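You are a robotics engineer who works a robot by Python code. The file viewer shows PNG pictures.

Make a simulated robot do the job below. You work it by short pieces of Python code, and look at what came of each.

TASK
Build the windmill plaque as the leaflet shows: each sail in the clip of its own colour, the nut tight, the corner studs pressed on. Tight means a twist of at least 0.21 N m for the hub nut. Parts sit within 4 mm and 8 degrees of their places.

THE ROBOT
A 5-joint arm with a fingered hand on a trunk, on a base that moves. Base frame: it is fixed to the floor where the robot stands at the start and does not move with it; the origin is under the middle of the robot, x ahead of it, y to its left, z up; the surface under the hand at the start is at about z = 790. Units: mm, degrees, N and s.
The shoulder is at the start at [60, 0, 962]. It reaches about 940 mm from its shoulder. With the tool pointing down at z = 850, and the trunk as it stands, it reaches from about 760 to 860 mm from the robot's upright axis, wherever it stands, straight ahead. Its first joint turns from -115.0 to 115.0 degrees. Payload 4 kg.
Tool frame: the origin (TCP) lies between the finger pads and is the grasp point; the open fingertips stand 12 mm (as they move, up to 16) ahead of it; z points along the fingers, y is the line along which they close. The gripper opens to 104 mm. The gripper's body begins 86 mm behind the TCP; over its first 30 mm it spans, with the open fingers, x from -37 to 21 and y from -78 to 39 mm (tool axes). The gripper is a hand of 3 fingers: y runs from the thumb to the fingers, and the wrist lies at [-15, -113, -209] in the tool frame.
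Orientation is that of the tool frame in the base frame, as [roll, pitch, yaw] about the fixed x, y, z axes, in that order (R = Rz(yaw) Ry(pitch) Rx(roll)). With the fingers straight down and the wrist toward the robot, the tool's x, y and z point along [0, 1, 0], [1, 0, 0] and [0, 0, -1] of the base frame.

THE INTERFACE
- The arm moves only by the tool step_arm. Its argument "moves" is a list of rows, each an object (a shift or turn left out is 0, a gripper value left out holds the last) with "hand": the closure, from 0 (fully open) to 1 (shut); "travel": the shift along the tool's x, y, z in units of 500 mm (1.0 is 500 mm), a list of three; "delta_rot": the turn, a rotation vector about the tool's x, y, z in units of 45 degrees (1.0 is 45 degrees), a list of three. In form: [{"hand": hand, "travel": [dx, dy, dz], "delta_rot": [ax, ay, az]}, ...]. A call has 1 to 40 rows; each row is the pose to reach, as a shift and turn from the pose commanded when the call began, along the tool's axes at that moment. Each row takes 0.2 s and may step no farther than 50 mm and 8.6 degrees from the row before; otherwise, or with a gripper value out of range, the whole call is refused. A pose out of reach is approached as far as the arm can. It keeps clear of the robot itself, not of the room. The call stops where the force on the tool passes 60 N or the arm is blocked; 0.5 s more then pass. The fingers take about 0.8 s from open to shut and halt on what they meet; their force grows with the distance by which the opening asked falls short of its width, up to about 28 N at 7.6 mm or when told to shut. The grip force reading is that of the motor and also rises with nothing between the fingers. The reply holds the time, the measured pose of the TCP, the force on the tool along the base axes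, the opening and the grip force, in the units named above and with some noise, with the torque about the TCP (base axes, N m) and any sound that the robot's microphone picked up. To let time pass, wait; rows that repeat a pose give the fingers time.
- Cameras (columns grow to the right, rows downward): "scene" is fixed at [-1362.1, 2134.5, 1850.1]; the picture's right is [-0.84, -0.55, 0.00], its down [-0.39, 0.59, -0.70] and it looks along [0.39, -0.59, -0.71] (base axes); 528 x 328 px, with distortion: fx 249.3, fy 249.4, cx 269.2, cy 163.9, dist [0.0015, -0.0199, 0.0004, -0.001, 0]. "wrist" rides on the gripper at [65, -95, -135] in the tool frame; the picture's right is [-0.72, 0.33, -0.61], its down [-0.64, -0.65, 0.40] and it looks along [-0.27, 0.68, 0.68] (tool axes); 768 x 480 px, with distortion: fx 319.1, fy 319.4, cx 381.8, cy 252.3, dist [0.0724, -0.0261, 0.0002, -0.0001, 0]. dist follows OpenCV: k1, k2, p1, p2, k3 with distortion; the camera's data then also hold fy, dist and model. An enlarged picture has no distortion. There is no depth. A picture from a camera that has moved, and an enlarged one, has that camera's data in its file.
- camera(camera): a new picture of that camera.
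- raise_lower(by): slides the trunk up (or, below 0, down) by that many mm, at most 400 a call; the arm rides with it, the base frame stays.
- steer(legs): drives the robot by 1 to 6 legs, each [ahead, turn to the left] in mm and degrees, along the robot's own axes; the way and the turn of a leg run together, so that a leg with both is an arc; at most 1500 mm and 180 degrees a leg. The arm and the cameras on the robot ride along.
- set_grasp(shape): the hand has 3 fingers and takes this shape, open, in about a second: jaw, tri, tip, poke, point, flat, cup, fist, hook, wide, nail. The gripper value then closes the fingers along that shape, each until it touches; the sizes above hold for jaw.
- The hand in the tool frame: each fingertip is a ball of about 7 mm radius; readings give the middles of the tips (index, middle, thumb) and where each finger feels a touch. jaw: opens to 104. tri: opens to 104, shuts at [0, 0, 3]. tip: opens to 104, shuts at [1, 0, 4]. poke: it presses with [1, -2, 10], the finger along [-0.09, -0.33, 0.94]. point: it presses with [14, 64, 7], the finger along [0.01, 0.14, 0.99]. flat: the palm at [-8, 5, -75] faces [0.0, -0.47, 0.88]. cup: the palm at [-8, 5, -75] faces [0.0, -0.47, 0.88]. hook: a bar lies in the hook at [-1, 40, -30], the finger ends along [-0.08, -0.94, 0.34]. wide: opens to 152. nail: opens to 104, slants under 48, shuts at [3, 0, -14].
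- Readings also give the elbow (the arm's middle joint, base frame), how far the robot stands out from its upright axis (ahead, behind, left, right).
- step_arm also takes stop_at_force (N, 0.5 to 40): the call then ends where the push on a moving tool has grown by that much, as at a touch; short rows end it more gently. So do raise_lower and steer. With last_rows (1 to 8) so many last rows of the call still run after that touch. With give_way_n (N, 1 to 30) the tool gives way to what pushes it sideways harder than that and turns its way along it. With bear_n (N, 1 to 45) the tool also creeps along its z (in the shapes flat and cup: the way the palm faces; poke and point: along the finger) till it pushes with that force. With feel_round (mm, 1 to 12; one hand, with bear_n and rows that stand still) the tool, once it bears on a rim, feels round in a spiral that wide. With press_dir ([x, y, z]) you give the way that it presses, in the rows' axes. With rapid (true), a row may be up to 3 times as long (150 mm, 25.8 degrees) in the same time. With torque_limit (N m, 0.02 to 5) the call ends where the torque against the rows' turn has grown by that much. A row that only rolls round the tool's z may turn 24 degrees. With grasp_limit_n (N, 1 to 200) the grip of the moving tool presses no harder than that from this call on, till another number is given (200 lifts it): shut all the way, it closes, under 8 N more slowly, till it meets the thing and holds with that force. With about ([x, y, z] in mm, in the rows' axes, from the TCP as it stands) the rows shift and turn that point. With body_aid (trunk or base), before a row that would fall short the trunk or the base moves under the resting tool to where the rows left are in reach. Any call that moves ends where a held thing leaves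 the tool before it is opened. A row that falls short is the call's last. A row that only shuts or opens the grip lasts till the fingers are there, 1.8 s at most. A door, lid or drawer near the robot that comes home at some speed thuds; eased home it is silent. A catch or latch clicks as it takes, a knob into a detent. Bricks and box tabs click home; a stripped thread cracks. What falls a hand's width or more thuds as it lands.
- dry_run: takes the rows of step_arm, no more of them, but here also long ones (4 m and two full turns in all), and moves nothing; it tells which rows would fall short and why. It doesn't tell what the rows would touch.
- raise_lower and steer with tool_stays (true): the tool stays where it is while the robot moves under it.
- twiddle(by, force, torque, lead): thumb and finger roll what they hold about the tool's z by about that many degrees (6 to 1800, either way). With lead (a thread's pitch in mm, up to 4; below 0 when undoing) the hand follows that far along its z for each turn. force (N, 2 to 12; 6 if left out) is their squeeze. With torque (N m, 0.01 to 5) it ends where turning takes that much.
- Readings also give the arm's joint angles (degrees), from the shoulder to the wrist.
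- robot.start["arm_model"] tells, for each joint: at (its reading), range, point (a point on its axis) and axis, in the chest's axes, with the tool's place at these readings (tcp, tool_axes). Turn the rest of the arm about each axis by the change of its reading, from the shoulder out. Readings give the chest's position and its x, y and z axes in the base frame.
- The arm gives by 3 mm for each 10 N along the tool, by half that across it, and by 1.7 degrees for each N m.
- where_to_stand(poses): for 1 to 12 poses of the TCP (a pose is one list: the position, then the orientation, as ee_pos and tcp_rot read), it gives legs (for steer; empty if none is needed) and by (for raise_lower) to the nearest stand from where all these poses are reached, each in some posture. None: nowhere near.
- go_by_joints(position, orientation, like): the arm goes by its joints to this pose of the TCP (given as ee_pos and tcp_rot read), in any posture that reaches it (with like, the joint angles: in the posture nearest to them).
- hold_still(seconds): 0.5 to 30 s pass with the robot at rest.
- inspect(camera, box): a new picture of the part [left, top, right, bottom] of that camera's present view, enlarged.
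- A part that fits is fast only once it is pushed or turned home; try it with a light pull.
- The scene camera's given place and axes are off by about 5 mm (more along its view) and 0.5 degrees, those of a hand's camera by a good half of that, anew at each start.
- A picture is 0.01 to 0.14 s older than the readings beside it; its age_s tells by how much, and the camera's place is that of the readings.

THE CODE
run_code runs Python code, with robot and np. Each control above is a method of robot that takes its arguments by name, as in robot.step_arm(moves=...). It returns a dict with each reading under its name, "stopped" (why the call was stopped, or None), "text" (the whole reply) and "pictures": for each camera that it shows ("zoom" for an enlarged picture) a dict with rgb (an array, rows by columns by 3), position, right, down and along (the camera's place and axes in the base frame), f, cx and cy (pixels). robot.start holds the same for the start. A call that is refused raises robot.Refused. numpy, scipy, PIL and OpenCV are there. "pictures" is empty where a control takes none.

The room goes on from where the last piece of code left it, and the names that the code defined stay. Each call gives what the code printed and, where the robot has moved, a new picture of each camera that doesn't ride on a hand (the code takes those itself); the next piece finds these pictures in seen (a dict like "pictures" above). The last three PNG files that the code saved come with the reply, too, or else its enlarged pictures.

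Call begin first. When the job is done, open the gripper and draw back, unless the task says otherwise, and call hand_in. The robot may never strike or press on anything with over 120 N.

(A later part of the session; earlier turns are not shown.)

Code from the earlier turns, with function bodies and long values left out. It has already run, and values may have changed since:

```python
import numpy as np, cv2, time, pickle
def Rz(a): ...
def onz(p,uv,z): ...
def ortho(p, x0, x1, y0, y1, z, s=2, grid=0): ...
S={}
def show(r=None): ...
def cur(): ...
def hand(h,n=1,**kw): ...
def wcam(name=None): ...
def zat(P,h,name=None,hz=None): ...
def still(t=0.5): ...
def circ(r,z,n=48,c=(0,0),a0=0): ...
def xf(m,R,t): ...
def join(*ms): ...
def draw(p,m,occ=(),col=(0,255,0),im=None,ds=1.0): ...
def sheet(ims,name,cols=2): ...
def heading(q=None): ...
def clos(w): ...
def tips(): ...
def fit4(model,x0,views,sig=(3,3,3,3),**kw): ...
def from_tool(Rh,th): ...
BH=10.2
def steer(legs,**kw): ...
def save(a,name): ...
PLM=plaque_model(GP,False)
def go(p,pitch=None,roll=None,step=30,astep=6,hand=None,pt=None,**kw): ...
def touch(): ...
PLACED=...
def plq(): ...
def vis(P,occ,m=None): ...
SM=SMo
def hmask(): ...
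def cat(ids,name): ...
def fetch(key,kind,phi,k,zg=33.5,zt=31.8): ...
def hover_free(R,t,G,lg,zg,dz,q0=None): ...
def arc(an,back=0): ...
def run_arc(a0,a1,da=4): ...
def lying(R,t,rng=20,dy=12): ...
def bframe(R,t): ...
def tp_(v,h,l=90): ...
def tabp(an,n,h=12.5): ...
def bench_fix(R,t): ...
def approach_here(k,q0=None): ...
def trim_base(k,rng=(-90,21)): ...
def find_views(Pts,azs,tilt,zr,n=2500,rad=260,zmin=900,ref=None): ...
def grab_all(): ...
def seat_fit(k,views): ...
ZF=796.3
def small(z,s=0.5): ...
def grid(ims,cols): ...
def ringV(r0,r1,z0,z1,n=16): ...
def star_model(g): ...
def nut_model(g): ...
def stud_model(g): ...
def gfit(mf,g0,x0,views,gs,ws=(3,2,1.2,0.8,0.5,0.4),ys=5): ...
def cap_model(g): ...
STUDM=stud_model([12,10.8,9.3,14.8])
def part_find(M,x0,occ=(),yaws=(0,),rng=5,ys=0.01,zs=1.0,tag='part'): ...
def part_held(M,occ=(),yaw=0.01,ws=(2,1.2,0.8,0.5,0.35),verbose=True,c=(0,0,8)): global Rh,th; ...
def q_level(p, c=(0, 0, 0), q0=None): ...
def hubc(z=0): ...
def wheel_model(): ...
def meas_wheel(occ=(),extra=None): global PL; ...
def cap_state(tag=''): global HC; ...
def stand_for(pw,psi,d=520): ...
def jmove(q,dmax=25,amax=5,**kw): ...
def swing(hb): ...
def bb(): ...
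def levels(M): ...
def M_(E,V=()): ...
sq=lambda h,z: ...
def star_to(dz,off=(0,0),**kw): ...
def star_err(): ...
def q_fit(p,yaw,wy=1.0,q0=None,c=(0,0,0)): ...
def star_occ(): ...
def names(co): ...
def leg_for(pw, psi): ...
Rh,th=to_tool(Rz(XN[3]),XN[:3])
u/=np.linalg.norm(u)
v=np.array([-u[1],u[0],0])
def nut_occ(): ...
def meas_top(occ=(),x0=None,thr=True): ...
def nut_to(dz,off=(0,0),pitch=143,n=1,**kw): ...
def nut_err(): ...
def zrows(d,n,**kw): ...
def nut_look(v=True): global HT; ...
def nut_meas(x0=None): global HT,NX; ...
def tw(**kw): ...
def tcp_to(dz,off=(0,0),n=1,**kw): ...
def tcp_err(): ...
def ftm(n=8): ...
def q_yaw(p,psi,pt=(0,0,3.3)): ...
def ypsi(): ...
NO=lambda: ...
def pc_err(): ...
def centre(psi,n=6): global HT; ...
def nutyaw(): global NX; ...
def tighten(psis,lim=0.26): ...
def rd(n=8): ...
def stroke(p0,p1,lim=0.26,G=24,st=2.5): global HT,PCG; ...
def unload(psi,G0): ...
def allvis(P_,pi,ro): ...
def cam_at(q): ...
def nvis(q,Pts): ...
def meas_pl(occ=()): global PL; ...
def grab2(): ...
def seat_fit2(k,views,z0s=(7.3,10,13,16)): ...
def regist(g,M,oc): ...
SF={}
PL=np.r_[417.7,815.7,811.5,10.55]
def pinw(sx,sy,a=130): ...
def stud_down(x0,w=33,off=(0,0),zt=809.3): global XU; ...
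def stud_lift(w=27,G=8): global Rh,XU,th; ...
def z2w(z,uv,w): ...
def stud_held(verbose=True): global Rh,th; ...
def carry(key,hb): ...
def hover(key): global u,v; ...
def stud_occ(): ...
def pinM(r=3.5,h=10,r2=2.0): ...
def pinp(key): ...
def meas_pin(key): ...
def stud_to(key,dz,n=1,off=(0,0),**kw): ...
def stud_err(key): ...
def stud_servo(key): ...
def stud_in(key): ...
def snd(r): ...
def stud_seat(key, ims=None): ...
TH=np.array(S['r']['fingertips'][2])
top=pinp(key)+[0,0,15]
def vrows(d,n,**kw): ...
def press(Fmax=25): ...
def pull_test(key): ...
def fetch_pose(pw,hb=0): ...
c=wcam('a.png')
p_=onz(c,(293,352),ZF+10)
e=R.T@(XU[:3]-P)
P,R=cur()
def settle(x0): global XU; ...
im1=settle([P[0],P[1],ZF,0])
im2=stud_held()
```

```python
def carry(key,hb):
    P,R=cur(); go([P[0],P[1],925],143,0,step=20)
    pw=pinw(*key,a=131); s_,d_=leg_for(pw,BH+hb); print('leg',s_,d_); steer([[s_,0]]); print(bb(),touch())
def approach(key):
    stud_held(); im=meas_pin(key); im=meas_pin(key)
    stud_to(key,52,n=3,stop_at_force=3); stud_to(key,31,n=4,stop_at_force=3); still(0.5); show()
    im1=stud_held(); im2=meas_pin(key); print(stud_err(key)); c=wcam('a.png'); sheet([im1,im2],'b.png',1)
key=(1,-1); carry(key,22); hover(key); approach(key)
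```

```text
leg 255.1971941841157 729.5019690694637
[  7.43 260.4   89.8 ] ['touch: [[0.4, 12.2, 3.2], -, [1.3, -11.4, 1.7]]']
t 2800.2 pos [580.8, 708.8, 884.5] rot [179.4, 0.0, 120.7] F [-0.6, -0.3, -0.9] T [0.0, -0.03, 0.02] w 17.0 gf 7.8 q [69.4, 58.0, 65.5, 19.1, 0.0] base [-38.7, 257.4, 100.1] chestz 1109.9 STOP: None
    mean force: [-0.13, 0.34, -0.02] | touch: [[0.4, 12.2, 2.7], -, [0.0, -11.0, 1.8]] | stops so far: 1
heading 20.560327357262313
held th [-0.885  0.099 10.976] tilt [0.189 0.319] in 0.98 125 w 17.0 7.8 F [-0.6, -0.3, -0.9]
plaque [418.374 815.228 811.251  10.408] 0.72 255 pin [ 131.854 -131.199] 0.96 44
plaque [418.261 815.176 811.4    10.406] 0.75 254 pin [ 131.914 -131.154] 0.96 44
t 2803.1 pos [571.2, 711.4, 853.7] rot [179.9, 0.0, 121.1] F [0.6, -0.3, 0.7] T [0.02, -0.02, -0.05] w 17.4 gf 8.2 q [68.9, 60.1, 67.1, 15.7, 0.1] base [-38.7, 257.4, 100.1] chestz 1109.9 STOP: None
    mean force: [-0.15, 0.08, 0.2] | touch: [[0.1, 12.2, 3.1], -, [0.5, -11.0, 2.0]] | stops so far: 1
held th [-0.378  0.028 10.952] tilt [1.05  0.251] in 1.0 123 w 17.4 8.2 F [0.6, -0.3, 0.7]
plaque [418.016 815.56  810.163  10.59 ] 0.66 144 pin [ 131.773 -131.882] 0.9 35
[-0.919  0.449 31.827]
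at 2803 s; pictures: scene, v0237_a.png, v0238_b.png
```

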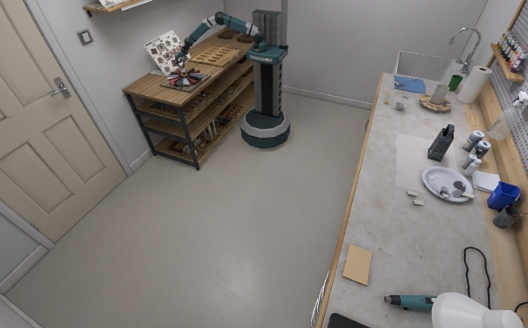

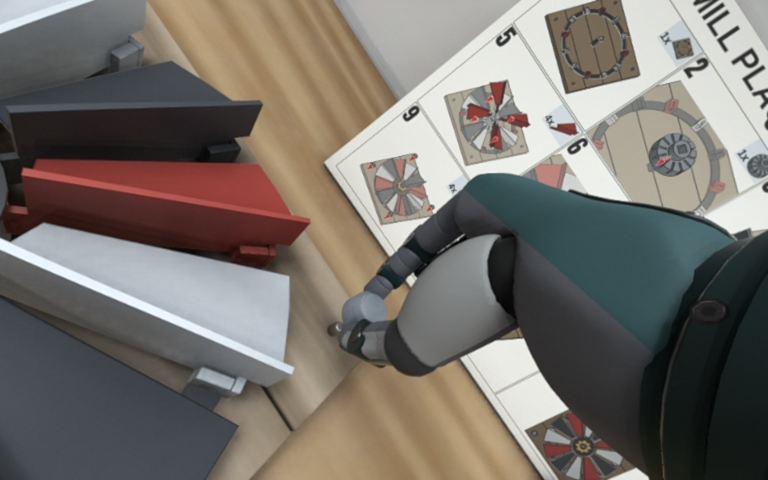

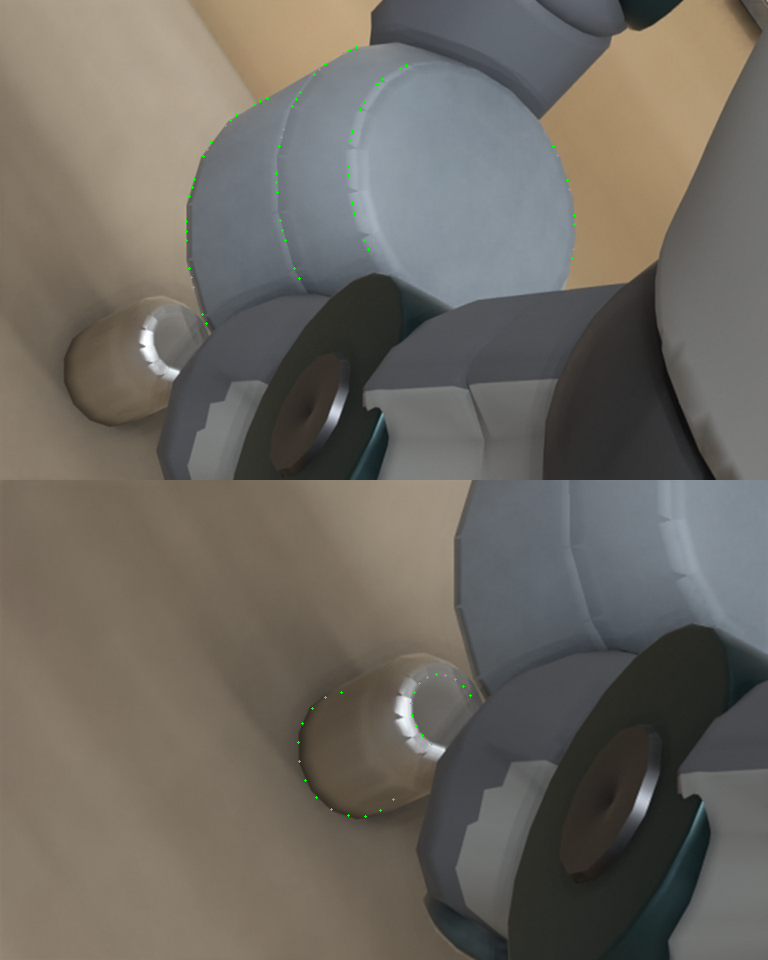

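```python
for k in range(12): PLACED[k]=SF[k]
PLW=join(PLM,*[xf(SM,*PLACED[k]) for k in range(12)])
def meas_pl(occ=()):
    global PL
    Rp,tp=plq(); m_=hmask(); V=[]
    oc=list(occ)+[np.vstack([circ(43,0,16),circ(43,27,16),circ(29,48,16),circ(16,63,16)])+tp]
    for cc in [(115,115),(-115,115),(-115,-115),(115,-115),(30,125),(-30,125),(30,-125),(-30,-125),(125,30),(125,-30),(-125,30),(-125,-30)]:
        P=Rp@[cc[0],cc[1],12]+tp; Pk=np.array([P+[a,b,0] for a in (-30,0,30) for b in (-30,0,30)])
        if vis(Pk,[],m_).sum()>=4 and np.linalg.norm(P[:2]-cur()[0][:2])<(210 if cur()[0][2]<930 else 999):
            z=zat(P,45,hz=16)
            if z is not None: z['mask']=m_; V.append(z)
    x,i=fit4(PLW,PL,V,sig=(3,3,2,0.3),occ=oc,ws=(3,2,1.2,0.7,0.5),ds=2.5); PL=x
    i['f']=lambda: [draw(v_,xf(PLW,Rz(x[3]),x[:3]),oc,ds=3) for v_ in V]
    return i
im2=meas_pin(key); print(stud_err(key))
stud_to(key,38,n=2); still(0.5); stud_held(); im2=meas_pin(key); print(stud_err(key))
im1=stud_servo(key); im2=stud_in(key); sheet([im1,im2],'b.png',1)
```

```text
plaque [418.344 815.577 810.242  10.604] 0.61 978 pin [ 131.356 -131.821] 0.9 35
[-0.853  0.411 31.747]
held th [-0.349 -0.039 10.87 ] tilt [1.008 0.235] in 1.0 123 w 17.4 7.9 F [0.3, -1.0, -0.4]
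plaque [418.733 816.005 811.301  10.573] 0.69 1029 pin [ 131.418 -131.79 ] 0.89 41
[-0.582  0.458 37.442]
0 [-0.042  0.343 12.712] [-0.329 -0.118 10.801] 0.63 [-0.23, -0.02, -0.33] ['touch: [[0.3, 12.7, 3.4], -, [0.8, -11.1, 2.1]]']
t 2808.6 pos [572.9, 710.6, 830.3] rot [180.0, 0.2, 121.6] F [-1.0, 0.3, -0.8] T [-0.01, 0.02, -0.02] w 18.4 gf 8.1 q [68.9, 62.9, 65.6, 14.3, -0.3] base [-38.7, 257.4, 100.1] chestz 1109.9 STOP: None
    mean force: [0.24, -0.21, -0.18] | touch: [[0.2, 11.8, 3.4], -, [0.1, -11.7, 1.8]] | stops so far: 1
held th [-0.81  -0.565 10.68 ] tilt [-0.066  0.514] in 1.0 125 w 18.4 8.1 F [-1.0, 0.3, -0.8]
err [ 0.422 -0.095  8.205]
t 2810.3 pos [572.6, 710.4, 824.5] rot [180.0, 0.2, 121.6] F [1.2, -0.7, -0.3] T [0.01, 0.0, 0.01] w 18.5 gf 8.0 q [69.0, 63.4, 65.6, 13.9, -0.3] base [-38.7, 257.4, 100.1] chestz 1109.9 STOP: None
    mean force: [0.21, 0.23, -0.16] | touch: [[-0.8, 10.5, 3.6], -, [0.1, -11.4, 1.6]] | stops so far: 1
held th [-0.815 -0.692 10.551] tilt [-0.069  0.567] in 0.99 125 w 18.5 8.0 F [1.2, -0.7, -0.3]
err [-0.111 -0.558  3.484]
t 2812.2 pos [571.8, 711.0, 821.9] rot [180.0, 0.2, 121.6] F [0.3, 0.1, 2.4] T [0.05, -0.01, 0.01] w 18.7 gf 8.1 q [69.0, 63.8, 65.4, 13.7, -0.3] base [-38.7, 257.4, 100.1] chestz 1109.9 STOP: None
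    mean force: [0.71, 0.4, 1.94] | touch: [[0.8, 11.8, 3.5], -, [1.4, -12.9, 2.4]] | stops so far: 1
held th [-0.855 -0.638 10.462] tilt [0.091 0.767] in 0.99 125 w 18.7 8.1 F [0.3, 0.1, 2.4]
err [ 0.036 -0.617  0.907]
at 2812 s; pictures: scene, v0239_b.png
```

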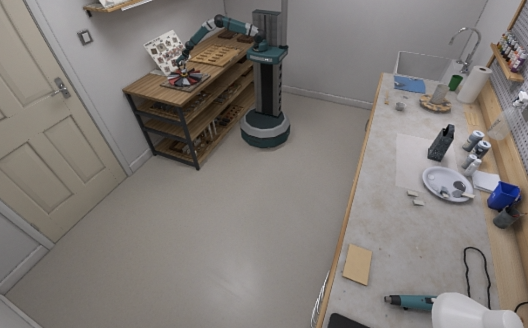

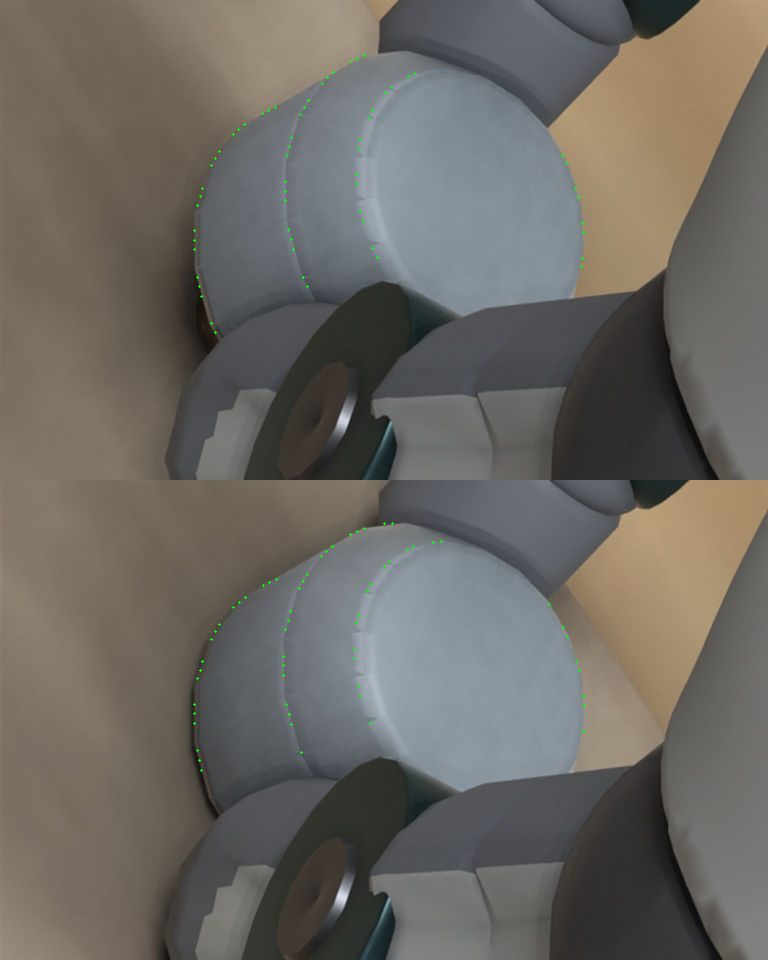

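```python
def release_press(key,Fmax=15):
    global top,TH
    r=vrows(-0.8,1); print(snd(r)); r=hand(clos(31),3); print(snd(r))
    P,R=cur(); r=go(P+[0,0,10],143,0,step=4,stop_at_force=4); print(snd(r)); go(P+[0,0,32],143,0,step=8)
    go(P+[0,0,40]+u*10-v*8,143,0,step=8); still(0.5)
    i=meas_pl(); im1=stud_seat(key)
    hand(clos(14),2,grasp_limit_n=200)
    TH=np.array(S['r']['fingertips'][2]); top=pinp(key)+[0,0,15]
    for dz in (22,14): r=go(top+[0,0,dz]+u*2-v*2,150,0,pt=TH,step=8,stop_at_force=3); print(snd(r))
    still(0.5); print(tips()[[0,2]]-top)
    press(Fmax); z=zat(top,24,hz=10)
    r=vrows(-12,5); print(snd(r)); P,R=cur(); go(P+[0,0,14],143,0,step=8)
    return im1,z['rgb']
im1,im2=release_press(key); im3=pull_test(key); sheet([im1,im2,im3],'a.png',2)
```

```text
['touch: [[-0.1, 11.7, 3.0], -, [0.3, -11.5, 2.6]]']
[]
[]
stud (1, -1) off [ 0.324 -0.085  1.279] 0.95 271
[]
[]
[[24.403 13.012  9.4  ]
 [ 0.513 -1.054 13.363]]
[-0.4, 0.0, 1.0] ['touch: [-, -, [0.9, -16.4, 12.0]]', 'heard: snap', "stopped in row 6: the force on the tool changed by as much as was asked; the commanded pose now lies on the row's line, as far along as the tool got"] [ 2.133 -1.643 10.165]
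0 [-0.21 -1.18  4.09] [586.8, 716.1, 836.9] [0.3, -15.0, 3.5] ['touch: [-, -, [1.8, -17.6, 12.4]]'] []
1 [-1.1  -1.52  7.95] [586.8, 716.0, 836.9] [0.3, -15.0, 3.5] ['touch: [-, -, [1.9, -18.3, 11.6]]'] []
2 [-0.87 -1.67  8.89] [586.7, 715.8, 836.7] [0.3, -15.0, 3.5] ['touch: [-, -, [2.0, -18.9, 11.8]]'] []
3 [-1.4  -1.85 11.94] [587.3, 716.3, 837.0] [0.2, -15.8, 2.4] ['touch: [-, -, [2.5, -18.8, 11.8]]'] []
4 [-2.14 -1.52 13.32] [586.8, 715.9, 836.6] [-0.1, -14.7, 3.4] ['touch: [-, -, [1.7, -18.4, 12.3]]'] []
5 [-2.25 -2.38 16.62] [586.9, 716.0, 836.5] [-0.2, -15.5, 3.1] ['touch: [-, -, [2.5, -18.2, 11.4]]'] []
[]
in tool [-0.539  0.129 12.558] []
F0 [1.76 1.56 0.08] ['touch: [[0.4, 12.0, 4.5], -, [0.0, -11.8, 2.2]]']
[ 2.09  1.34 -3.1 ] 1.6 ['touch: [[0.8, 10.8, 3.1], -, [0.6, -12.1, 2.7]]']
[]
stud (1, -1) off [ 0.193 -0.006  0.542] 0.99 285
at 2848 s; pictures: scene, v0240_a.png
```

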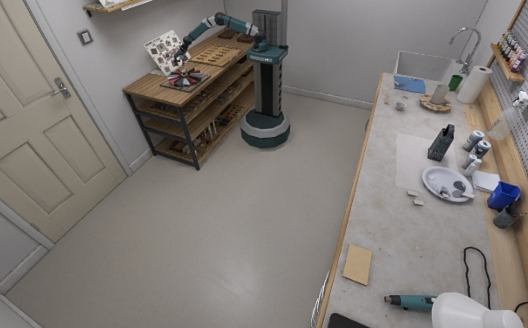

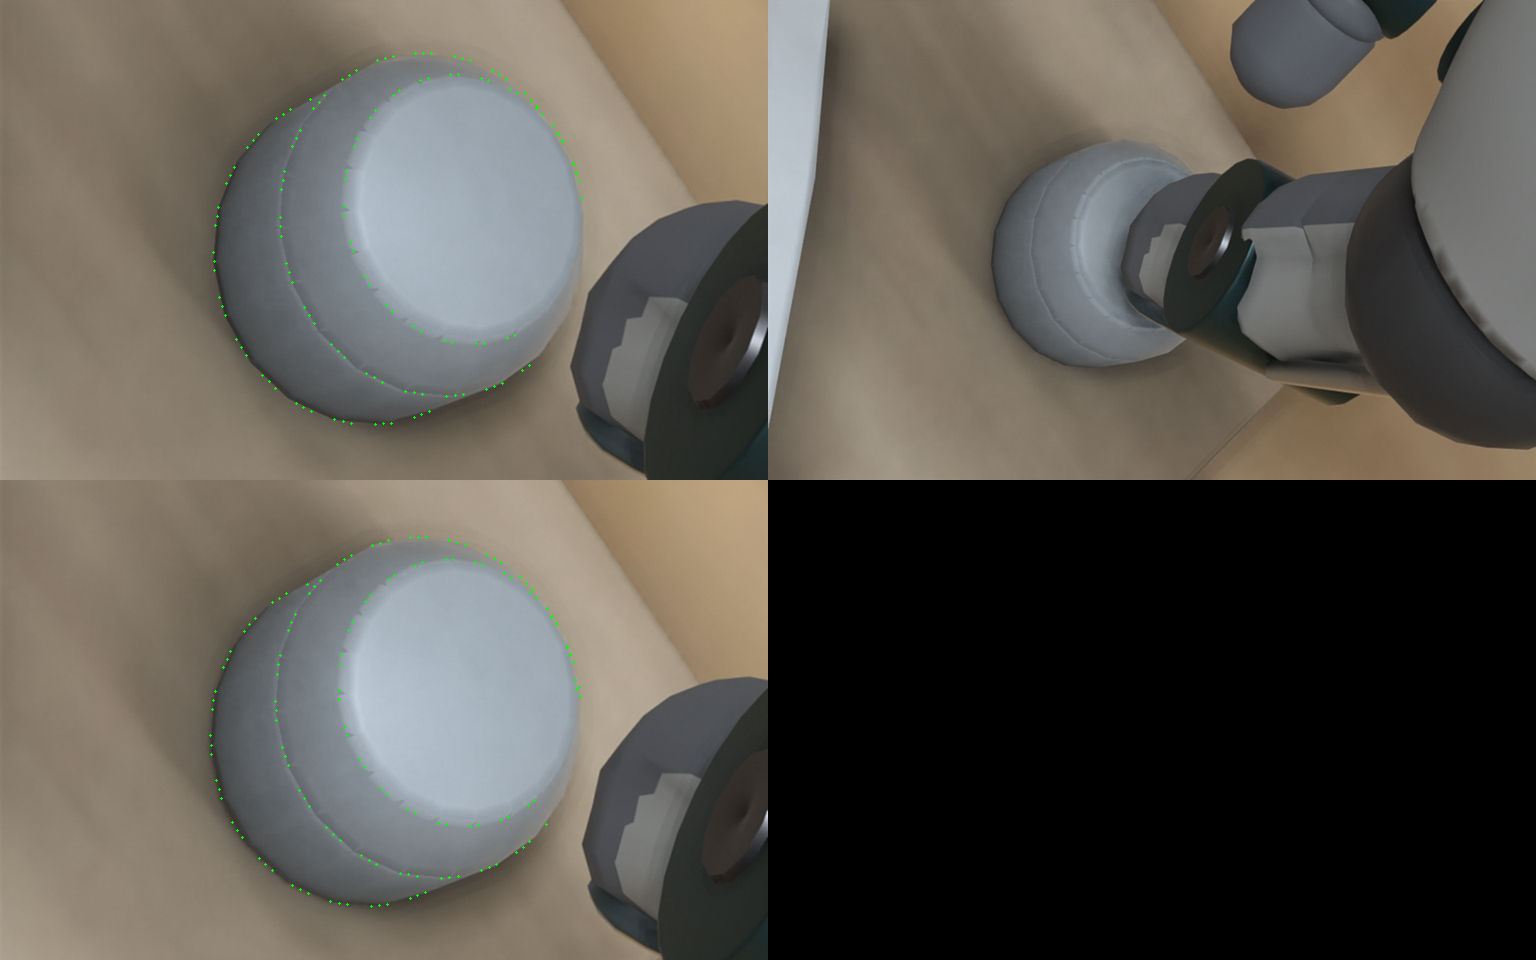

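```python
fetch_pose([492,16],0); c=wcam('a.png')
z=zat(np.array([460,12,ZF+8.]),60,hz=10)
o=ortho(c,390,540,-40,70,ZF+14.8,s=6,grid=10); save(o,'b.png'); save(z['rgb'],'c.png')
```

```text
leg -391.56419645239976 480.143041233314
[   8.703 -132.333   90.   ]
t 2860.5 pos [502.4, 15.6, 883.9] rot [-179.9, -0.2, 98.0] F [0.1, -1.2, 0.8] T [-0.01, -0.01, 0.02] w 33.8 gf 0.1 q [91.9, 26.6, 127.5, -11.0, 0.3] base [32.0, -128.6, 100.2] chestz 1110.5 STOP: None
    mean force: [-0.02, -0.06, 0.16] | stops so far: 1
heading -2.0093730665602685
at 2860 s; pictures: scene, v0241_a.png, v0242_b.png, v0243_c.png
```

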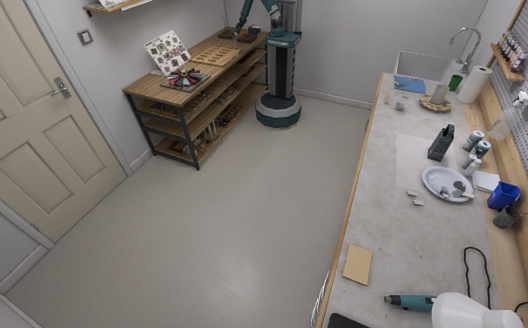

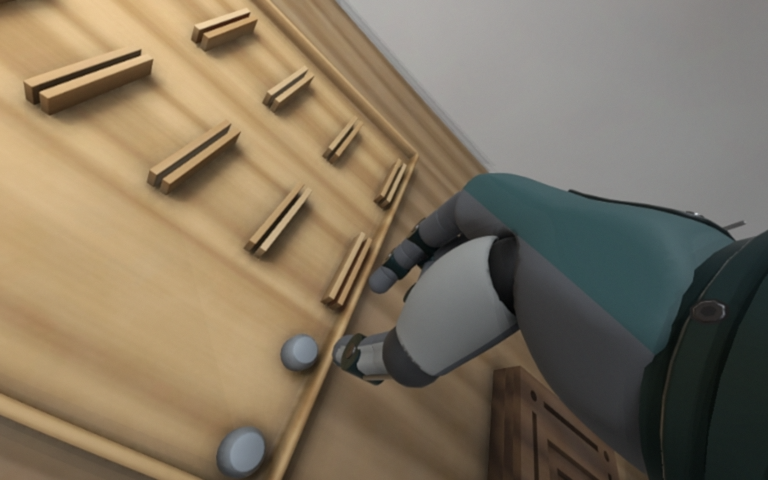

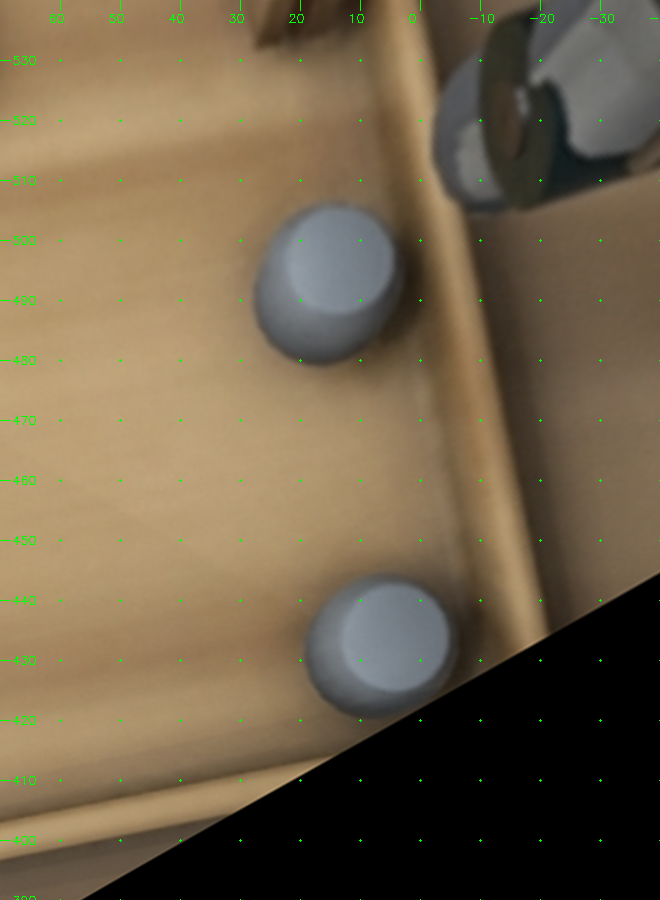

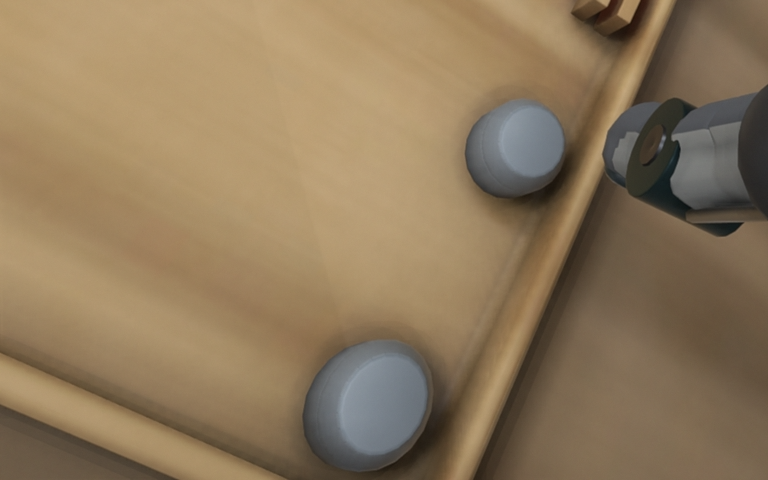

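```python
im1=stud_down([497,13.3],w=32,zt=808.6); P,R=cur(); e=R.T@(XU[:3]-P)
if not(abs(e[0])<0.9 and abs(e[1])<1.8 and e[2]<12.1) and not S['r']['stopped']: im1=settle(XU)
save(im1,'a.png'); c=wcam('b.png')
```

```text
part [496.617  13.861 796.713  -0.   ] 0.98 138
part [496.721  13.275 797.295   0.   ] 0.98 114
t 2867.3 pos [496.2, 13.7, 810.4] rot [179.7, -0.1, 98.1] F [-0.4, 1.3, -0.3] T [0.01, -0.02, -0.01] w 33.0 gf 0.0 q [92.0, 38.7, 126.7, -22.7, 0.2] base [32.0, -128.6, 100.2] chestz 1110.5 STOP: None
    joints allow a turn about the tool's z of: [0.0, 0.0] | stops so far: 1
    tips [[0.2, 22.8, 4.9], [-9.0, -4.0, -47.4], [-0.1, -24.4, 3.7]]
part [496.423  13.298 797.315   0.   ] 0.89 109
in tool [-0.359 -0.461 12.355] []
part [496.442  13.298 797.299   0.   ] 0.9 108
part [496.875  13.202 797.42    0.   ] 0.89 110
in tool [ 0.459  0.663 11.844] [0.0, 0.35, 1.58] ['touch: [[2.6, 25.4, 12.2], -, -]']
at 2869 s; pictures: scene, v0244_a.png, v0245_b.png
```

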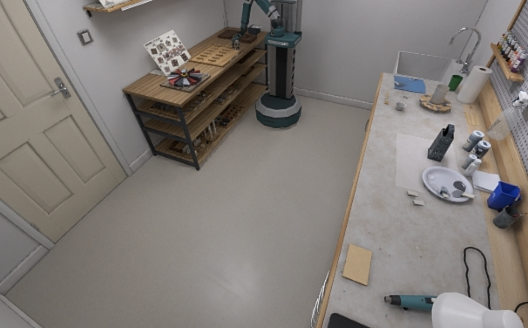

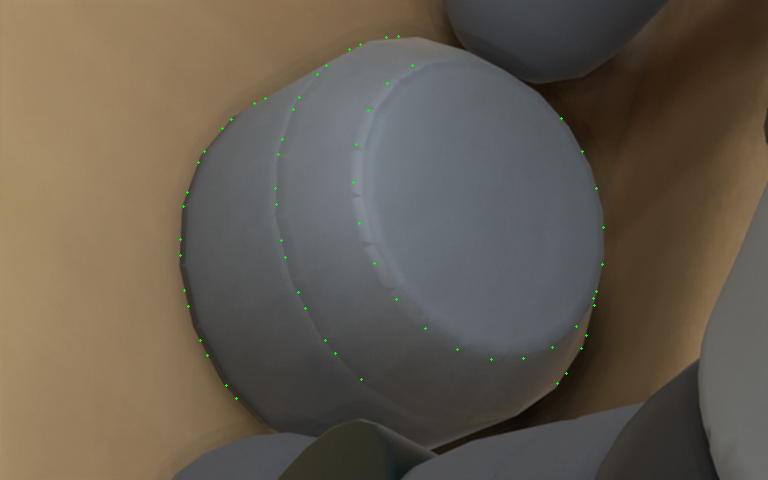

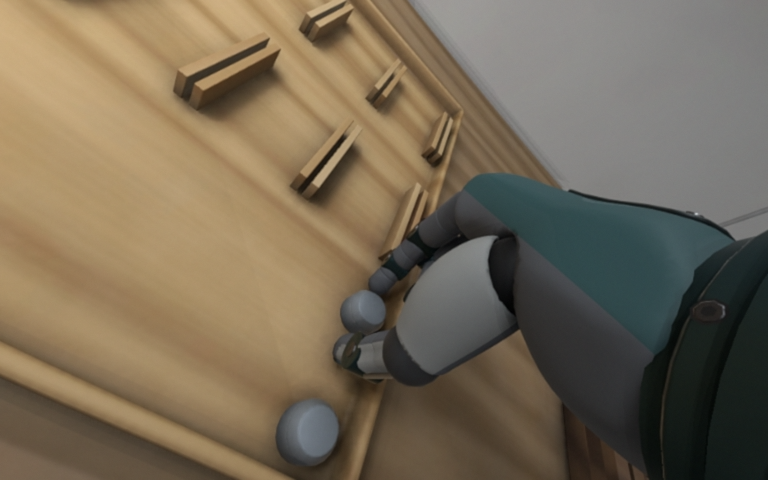

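```python
im2=stud_lift(); im2=stud_held(); save(im2,'c.png')
R_,t_=from_tool(Rh,th)
if th[2]<12.0 and np.degrees(np.hypot(*R_[:2,2]))<3.5:
    key=(1,1); P,R=cur(); go([P[0],P[1],925],143,0,step=20)
    steer([[300,0]]); swing(-15)
    carry(key,-19); steer([[0,-10]]); print(bb()); hover(key); approach(key)
```

```text
t 2872.1 pos [496.6, 12.5, 808.6] rot [-179.9, 0.0, 97.9] F [0.9, -0.1, 2.5] T [-0.05, -0.05, -0.03] w 19.3 gf 8.6 q [92.1, 38.7, 126.6, -22.3, 0.0] base [32.0, -128.6, 100.2] chestz 1110.5 STOP: None
    mean force: [0.45, 0.04, 2.09] | touch: [[0.4, 13.1, 6.4], -, [0.9, -12.1, 2.4]] | joints allow a turn about the tool's z of: [0.0, 0.0] | stops so far: 1
    tips [[-0.6, 16.4, 3.6], [-7.8, -1.6, -58.0], [0.0, -16.6, 2.2]]
part [495.93   12.711 797.788   0.   ] 0.94 60
['touch: [[0.0, 11.1, 4.3], -, [1.0, -11.9, 2.8]]']
held shift [-0.395  0.214 -0.021] rpy [-0.276 -0.515] 0.0 in 0.94 62 w 18.5 7.9 F [0.5, -0.3, 0.0]
[ 0.37  -0.801 11.5  ]
held th [ 0.442 -0.918 11.347] tilt [-0.744 -0.026] in 0.94 149 w 18.5 7.9 F [0.5, -0.3, 0.0]
leg 859.7606135325242 708.1452364605459
[  15.927 1042.861   89.3  ] ['touch: [[-1.2, 11.4, 2.9], -, [-0.6, -12.3, 2.2]]']
[  14.029 1043.609   79.4  ]
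t 2888.9 pos [530.9, 961.2, 886.3] rot [179.5, 0.0, 78.4] F [0.3, 0.1, 0.0] T [-0.03, 0.01, -0.03] w 18.5 gf 8.1 q [101.1, 53.0, 75.2, 14.3, 0.2] base [-171.0, 1029.6, 89.7] chestz 1109.2 STOP: None
    mean force: [-0.13, 0.04, -0.04] | touch: [[-0.3, 11.0, 3.6], -, [1.4, -11.9, 1.7]] | stops so far: 1
heading -21.729710287252598
held th [ 0.303 -0.647 10.897] tilt [ 0.044 -0.235] in 0.85 118 w 18.5 8.1 F [0.3, 0.1, 0.0]
plaque [418.346 816.451 809.598  10.433] 0.82 603 pin [131.509 130.932] 0.91 40
plaque [418.361 816.402 809.56   10.436] 0.81 595 pin [131.514 130.933] 0.95 42
t 2891.6 pos [524.2, 968.0, 851.6] rot [179.9, 0.1, 79.0] F [-0.4, -0.9, 0.0] T [0.0, 0.03, 0.0] w 18.5 gf 8.1 q [100.7, 55.6, 76.5, 10.8, -0.2] base [-171.0, 1029.6, 89.7] chestz 1109.2 STOP: None
    mean force: [-0.07, -0.38, 0.11] | touch: [[-0.1, 10.5, 2.7], -, [1.4, -11.7, 2.1]] | stops so far: 1
held th [ 0.329 -0.707 10.888] tilt [ 0.898 -0.112] in 0.82 113 w 18.5 8.1 F [-0.4, -0.9, 0.0]
plaque [419.014 816.65  809.93   10.862] 0.9 447 pin [131.811 130.175] 1.0 44
[-1.283 -1.639 30.108]
at 2892 s; pictures: scene, v0246_c.png, v0247_a.png, v0248_b.png
```

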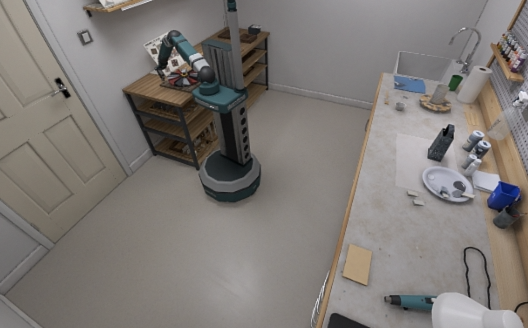

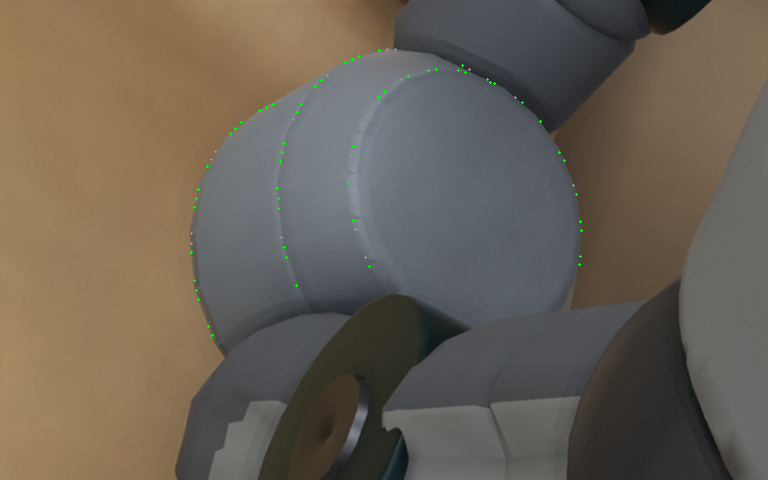

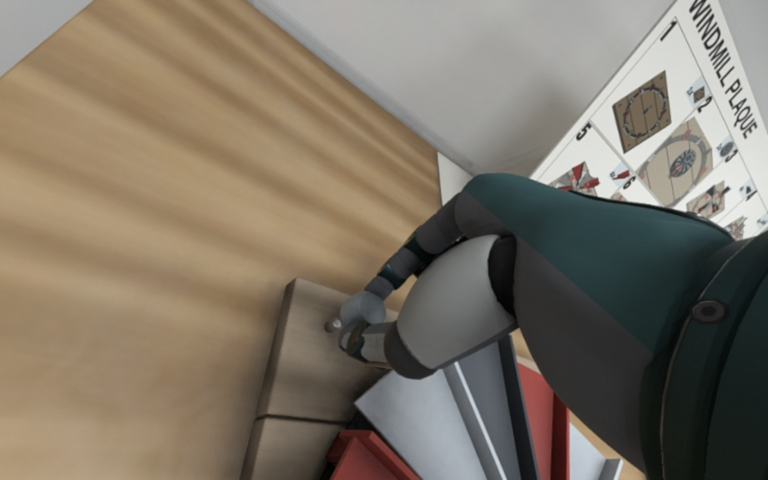

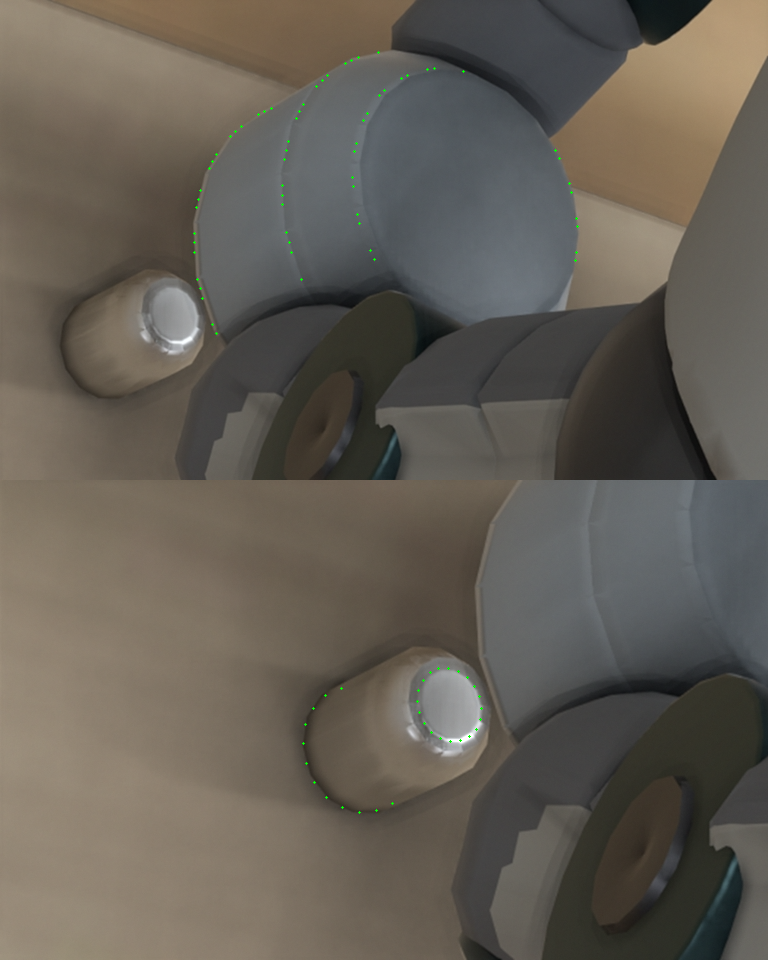

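```python
_mp=meas_pl
def meas_pl(occ=()):
    PL[3]=10.52
    return _mp(occ)
stud_to(key,36,n=2); still(0.5); stud_held(); im2=meas_pin(key); print(stud_err(key))
stud_to(key,30,n=2); still(0.5); stud_held(); im2=meas_pin(key); print(stud_err(key))
im1=stud_servo(key); print(PL); im2=stud_in(key); sheet([im1,im2],'b.png',1)
```

```text
held th [ 0.291 -0.697 10.757] tilt [ 0.533 -0.473] in 0.81 110 w 19.0 8.0 F [0.4, 0.1, 0.5]
plaque [419.21  817.224 810.931  10.622] 0.82 476 pin [131.402 130.132] 0.95 42
[ 0.708  0.506 36.133]
held th [ 0.294 -0.824 10.681] tilt [ 1.841 -0.486] in 0.85 113 w 19.0 7.5 F [0.7, 0.6, -0.4]
plaque [419.022 817.306 809.681  10.999] 0.89 428 pin [131.638 130.084] 0.95 35
[-0.425  0.061 30.404]
0 [-0.116  0.056 12.86 ] [ 0.364 -0.847 10.542] 0.88 [-0.17, 0.29, 0.2] ['touch: [[0.2, 11.1, 2.8], -, [0.6, -11.9, 2.4]]']
[419.194 817.357 810.379  10.947]
t 2898.0 pos [525.0, 969.2, 828.3] rot [179.8, 0.0, 79.2] F [0.1, 0.4, -0.2] T [0.0, -0.01, 0.01] w 19.0 gf 8.1 q [100.5, 58.2, 75.7, 9.1, 0.0] base [-171.0, 1029.6, 89.7] chestz 1109.2 STOP: None
    mean force: [0.25, -0.03, 0.3] | touch: [[0.9, 11.6, 3.2], -, [1.5, -11.7, 1.7]] | stops so far: 1
held th [ 0.099 -0.782 10.44 ] tilt [0.898 0.805] in 0.86 112 w 19.0 8.1 F [0.1, 0.4, -0.2]
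err [-0.167  0.469  8.267]
t 2899.9 pos [525.7, 969.3, 824.6] rot [179.8, 0.0, 79.2] F [-0.7, 0.0, 0.5] T [0.01, 0.04, 0.06] w 19.0 gf 7.8 q [100.5, 58.9, 75.3, 8.8, 0.0] base [-171.0, 1029.6, 89.7] chestz 1109.2 STOP: None
    mean force: [0.07, 0.28, 0.26] | touch: [[-0.7, 11.3, 2.6], -, [1.3, -12.2, 2.3]] | stops so far: 1
held th [ 0.313 -0.872 10.462] tilt [ 0.975 -0.362] in 0.84 110 w 19.0 7.8 F [-0.7, 0.0, 0.5]
err [0.281 0.457 2.659]
t 2901.7 pos [524.5, 970.2, 822.4] rot [179.9, 0.0, 79.1] F [0.8, -0.3, 2.5] T [0.02, -0.05, 0.02] w 19.0 gf 8.1 q [100.5, 59.1, 75.3, 8.5, 0.0] base [-171.0, 1029.6, 89.7] chestz 1109.2 STOP: None
    mean force: [0.01, -0.28, 2.1] | touch: [[-0.8, 12.4, 5.2], -, [0.7, -12.0, 1.5]] | stops so far: 1
held th [-0.008 -0.928 10.448] tilt [1.006 0.527] in 0.84 115 w 19.0 8.1 F [0.8, -0.3, 2.5]
err [0.262 0.44  0.929]
at 2902 s; pictures: scene, v0249_b.png
```

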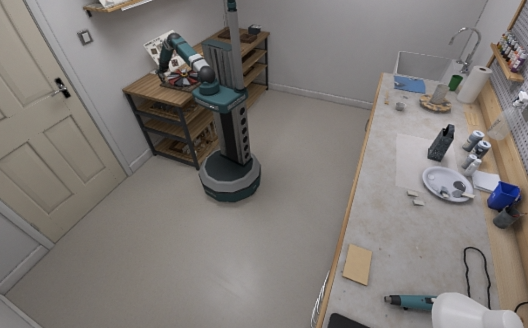

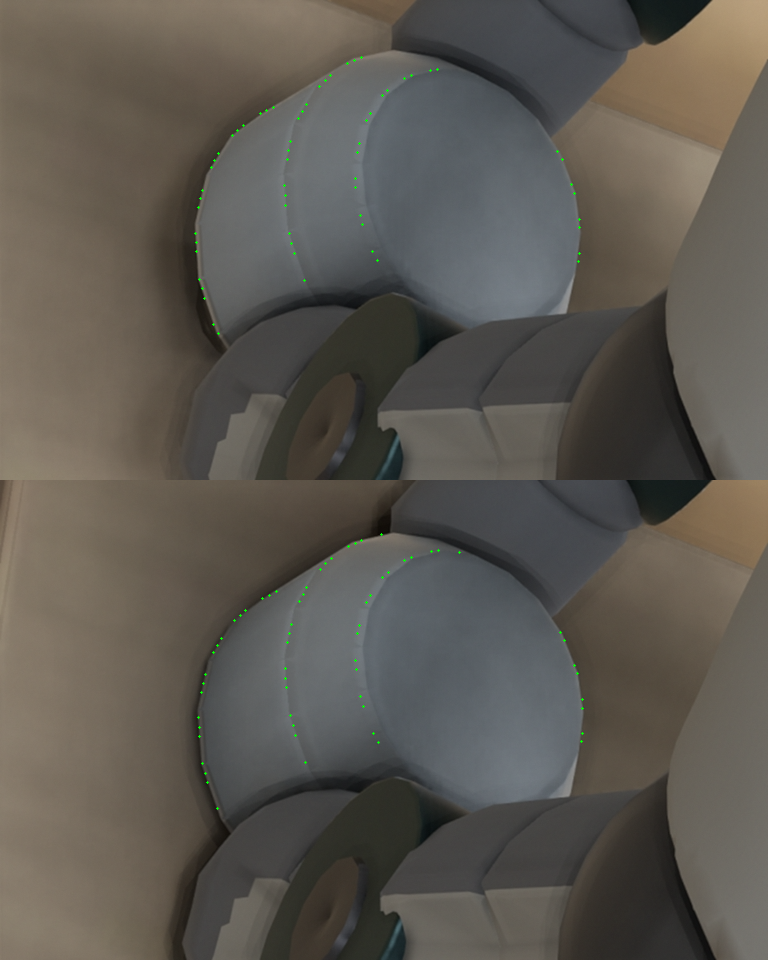

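```python
im1,im2=release_press(key); im3=pull_test(key); sheet([im1,im2,im3],'a.png',2)
```

```text
['touch: [[-0.2, 11.9, 3.7], -, [1.4, -11.4, 1.7]]']
['touch: [[3.0, 24.2, 12.2], -, -]']
[]
stud (1, 1) off [-0.142  0.508 -0.964] 0.97 281
[]
[]
[[30.026 -8.297 10.263]
 [ 1.613 -2.614 14.685]]
[-0.2, -0.3, 3.1] ['touch: [-, -, [3.1, -19.3, 13.6]]', 'heard: snap', "stopped in row 6: the force on the tool changed by as much as was asked; the commanded pose now lies on the row's line, as far along as the tool got"] [ 0.71  -2.725 10.18 ]
0 [-0.1   0.49  3.57] [539.7, 962.6, 837.2] [0.1, -15.1, 2.6] ['touch: [-, -, [3.8, -17.7, 11.5]]'] []
1 [-0.38  0.25  5.96] [540.1, 962.7, 837.7] [0.1, -15.1, 2.6] ['touch: [-, -, [3.3, -18.0, 12.3]]'] []
2 [-0.99 -0.02  8.54] [539.9, 962.6, 837.1] [0.1, -15.1, 2.6] ['touch: [-, -, [2.7, -18.4, 12.0]]'] []
3 [-1.01  0.43 11.3 ] [540.2, 962.8, 837.4] [-0.3, -15.1, 4.5] ['touch: [-, -, [3.0, -19.7, 11.1]]'] []
4 [-1.48  0.31 14.11] [539.7, 962.9, 837.0] [-0.2, -14.9, 3.7] ['touch: [-, -, [3.7, -18.9, 12.3]]'] []
5 [-2.92  0.52 16.42] [540.5, 962.2, 836.1] [-0.3, -15.7, 3.3] ['touch: [-, -, [3.0, -19.8, 12.2]]'] []
[]
in tool [ 0.587 -0.451 12.289] []
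F0 [ 0.75 -0.48 -0.11] ['touch: [[0.0, 12.0, 2.5], -, [-0.3, -10.4, 1.7]]']
[1.47 0.48 0.04] 0.2 ['touch: [[-0.4, 11.7, 4.2], -, [1.5, -11.0, 2.4]]']
[ 2.21 -0.58 -2.07] 1.3 ['touch: [[0.4, 12.4, 3.9], -, [1.5, -11.2, 3.1]]']
[ 0.97 -0.19  2.  ] 6.5 ['touch: [[0.6, 9.7, 6.1], -, [0.5, -9.5, 6.1]]']
[ 0.9  -0.02  1.73] 6.9 ['touch: [[-0.3, 11.0, 6.4], -, [1.3, -9.0, 6.2]]']
[]
stud (1, 1) off [ 0.056  0.495 -0.166] 0.95 312
at 2943 s; pictures: scene, v0250_a.png
```

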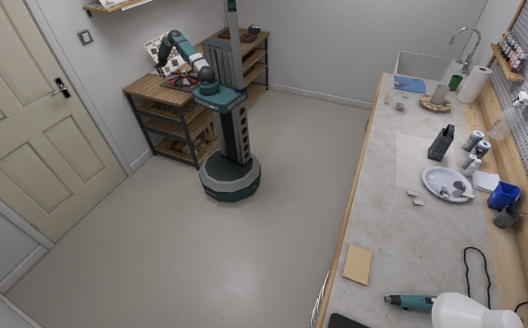

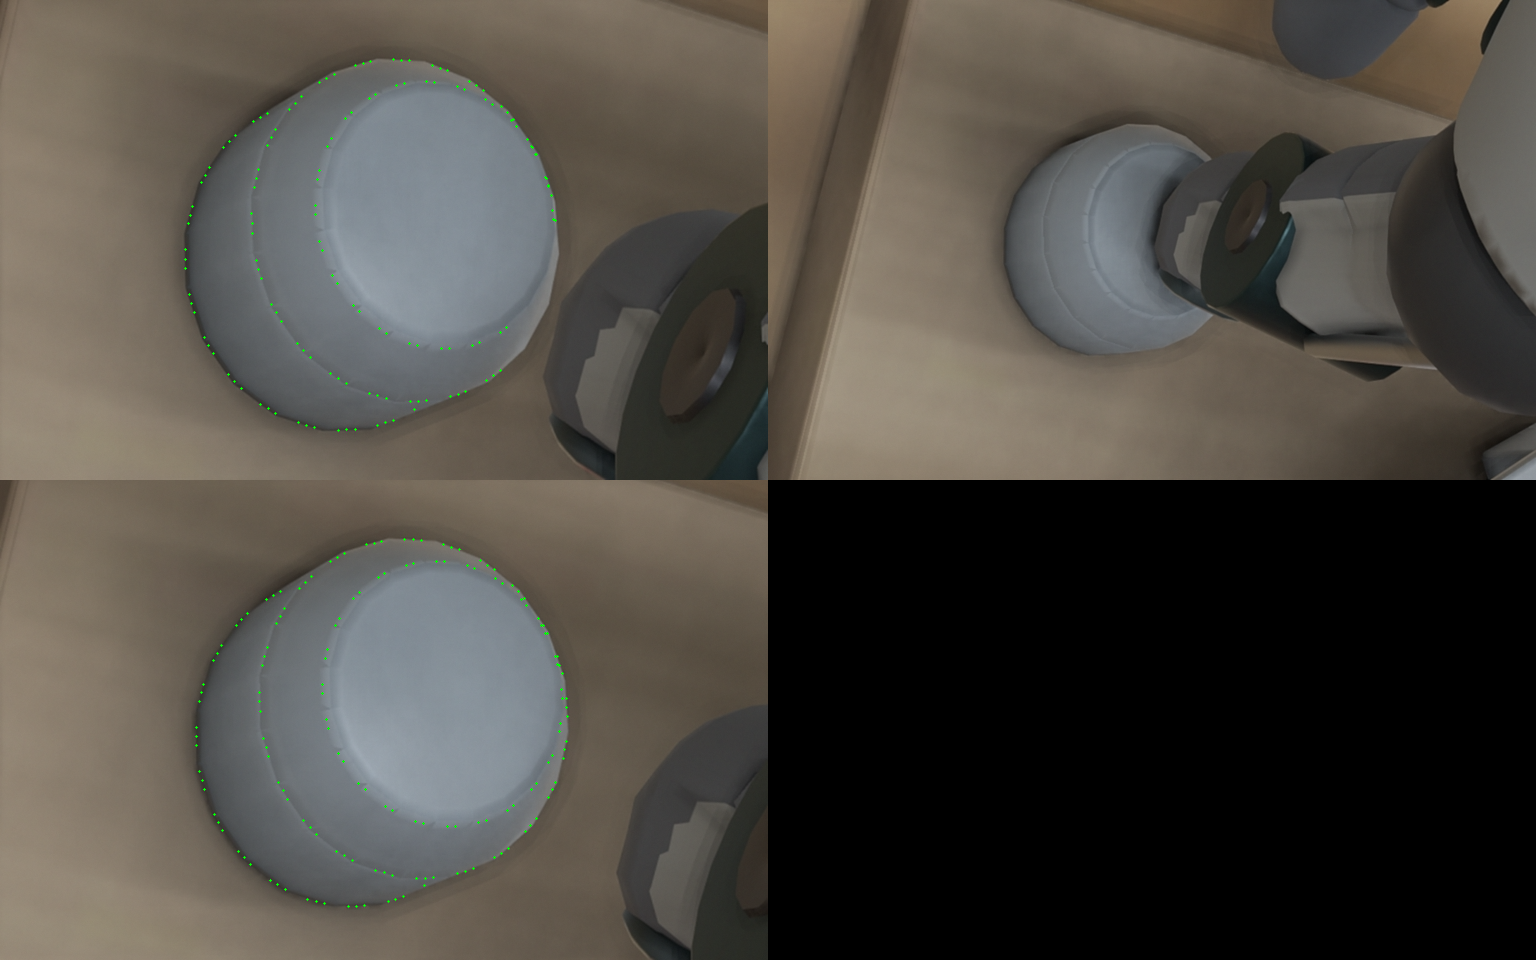

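```python
fetch_pose([434,4],0)
go([434+8,4-2,852],143,0,step=15); still(0.5)
XU,im=part_find(STUDM,[434,4,ZF,0],rng=6,ys=0.01)
hand(clos(14),2,grasp_limit_n=200)
P,R=cur(); u=R[:,1].copy(); u[2]=0; u/=np.linalg.norm(u); v=np.array([-u[1],u[0],0])
TH=np.array(S['r']['fingertips'][2]); top=XU[:3]+[0,0,15]
for dz in (24,15): r=go(top+[0,0,dz]+u*1.5-v*3.5,146,0,pt=TH,step=8,stop_at_force=3); print(snd(r))
still(0.5); print(tips()[[0,2]]-top); c=wcam('a.png'); z=zat(top,35,'b.png',hz=10)
```

```text
leg -1173.5001232376562 411.11351905492415
[  18.647 -145.4     89.8  ]
t 2958.0 pos [444.0, 3.7, 886.9] rot [-179.7, 0.1, 99.7] F [0.0, -0.8, 0.5] T [-0.02, 0.03, 0.0] w 34.1 gf 0.1 q [90.7, 20.1, 140.0, -16.9, -0.2] base [44.1, -139.5, 100.0] chestz 1109.4 STOP: None
    mean force: [-0.19, -0.41, -0.16] | stops so far: 1
heading -0.7227539991155787
part [433.52    3.796 795.862   0.   ] 0.91 142
[]
[]
[[28.719  2.964 12.153]
 [-0.52  -3.088 14.227]]
at 2963 s; pictures: scene, v0251_a.png, v0252_b.png
```

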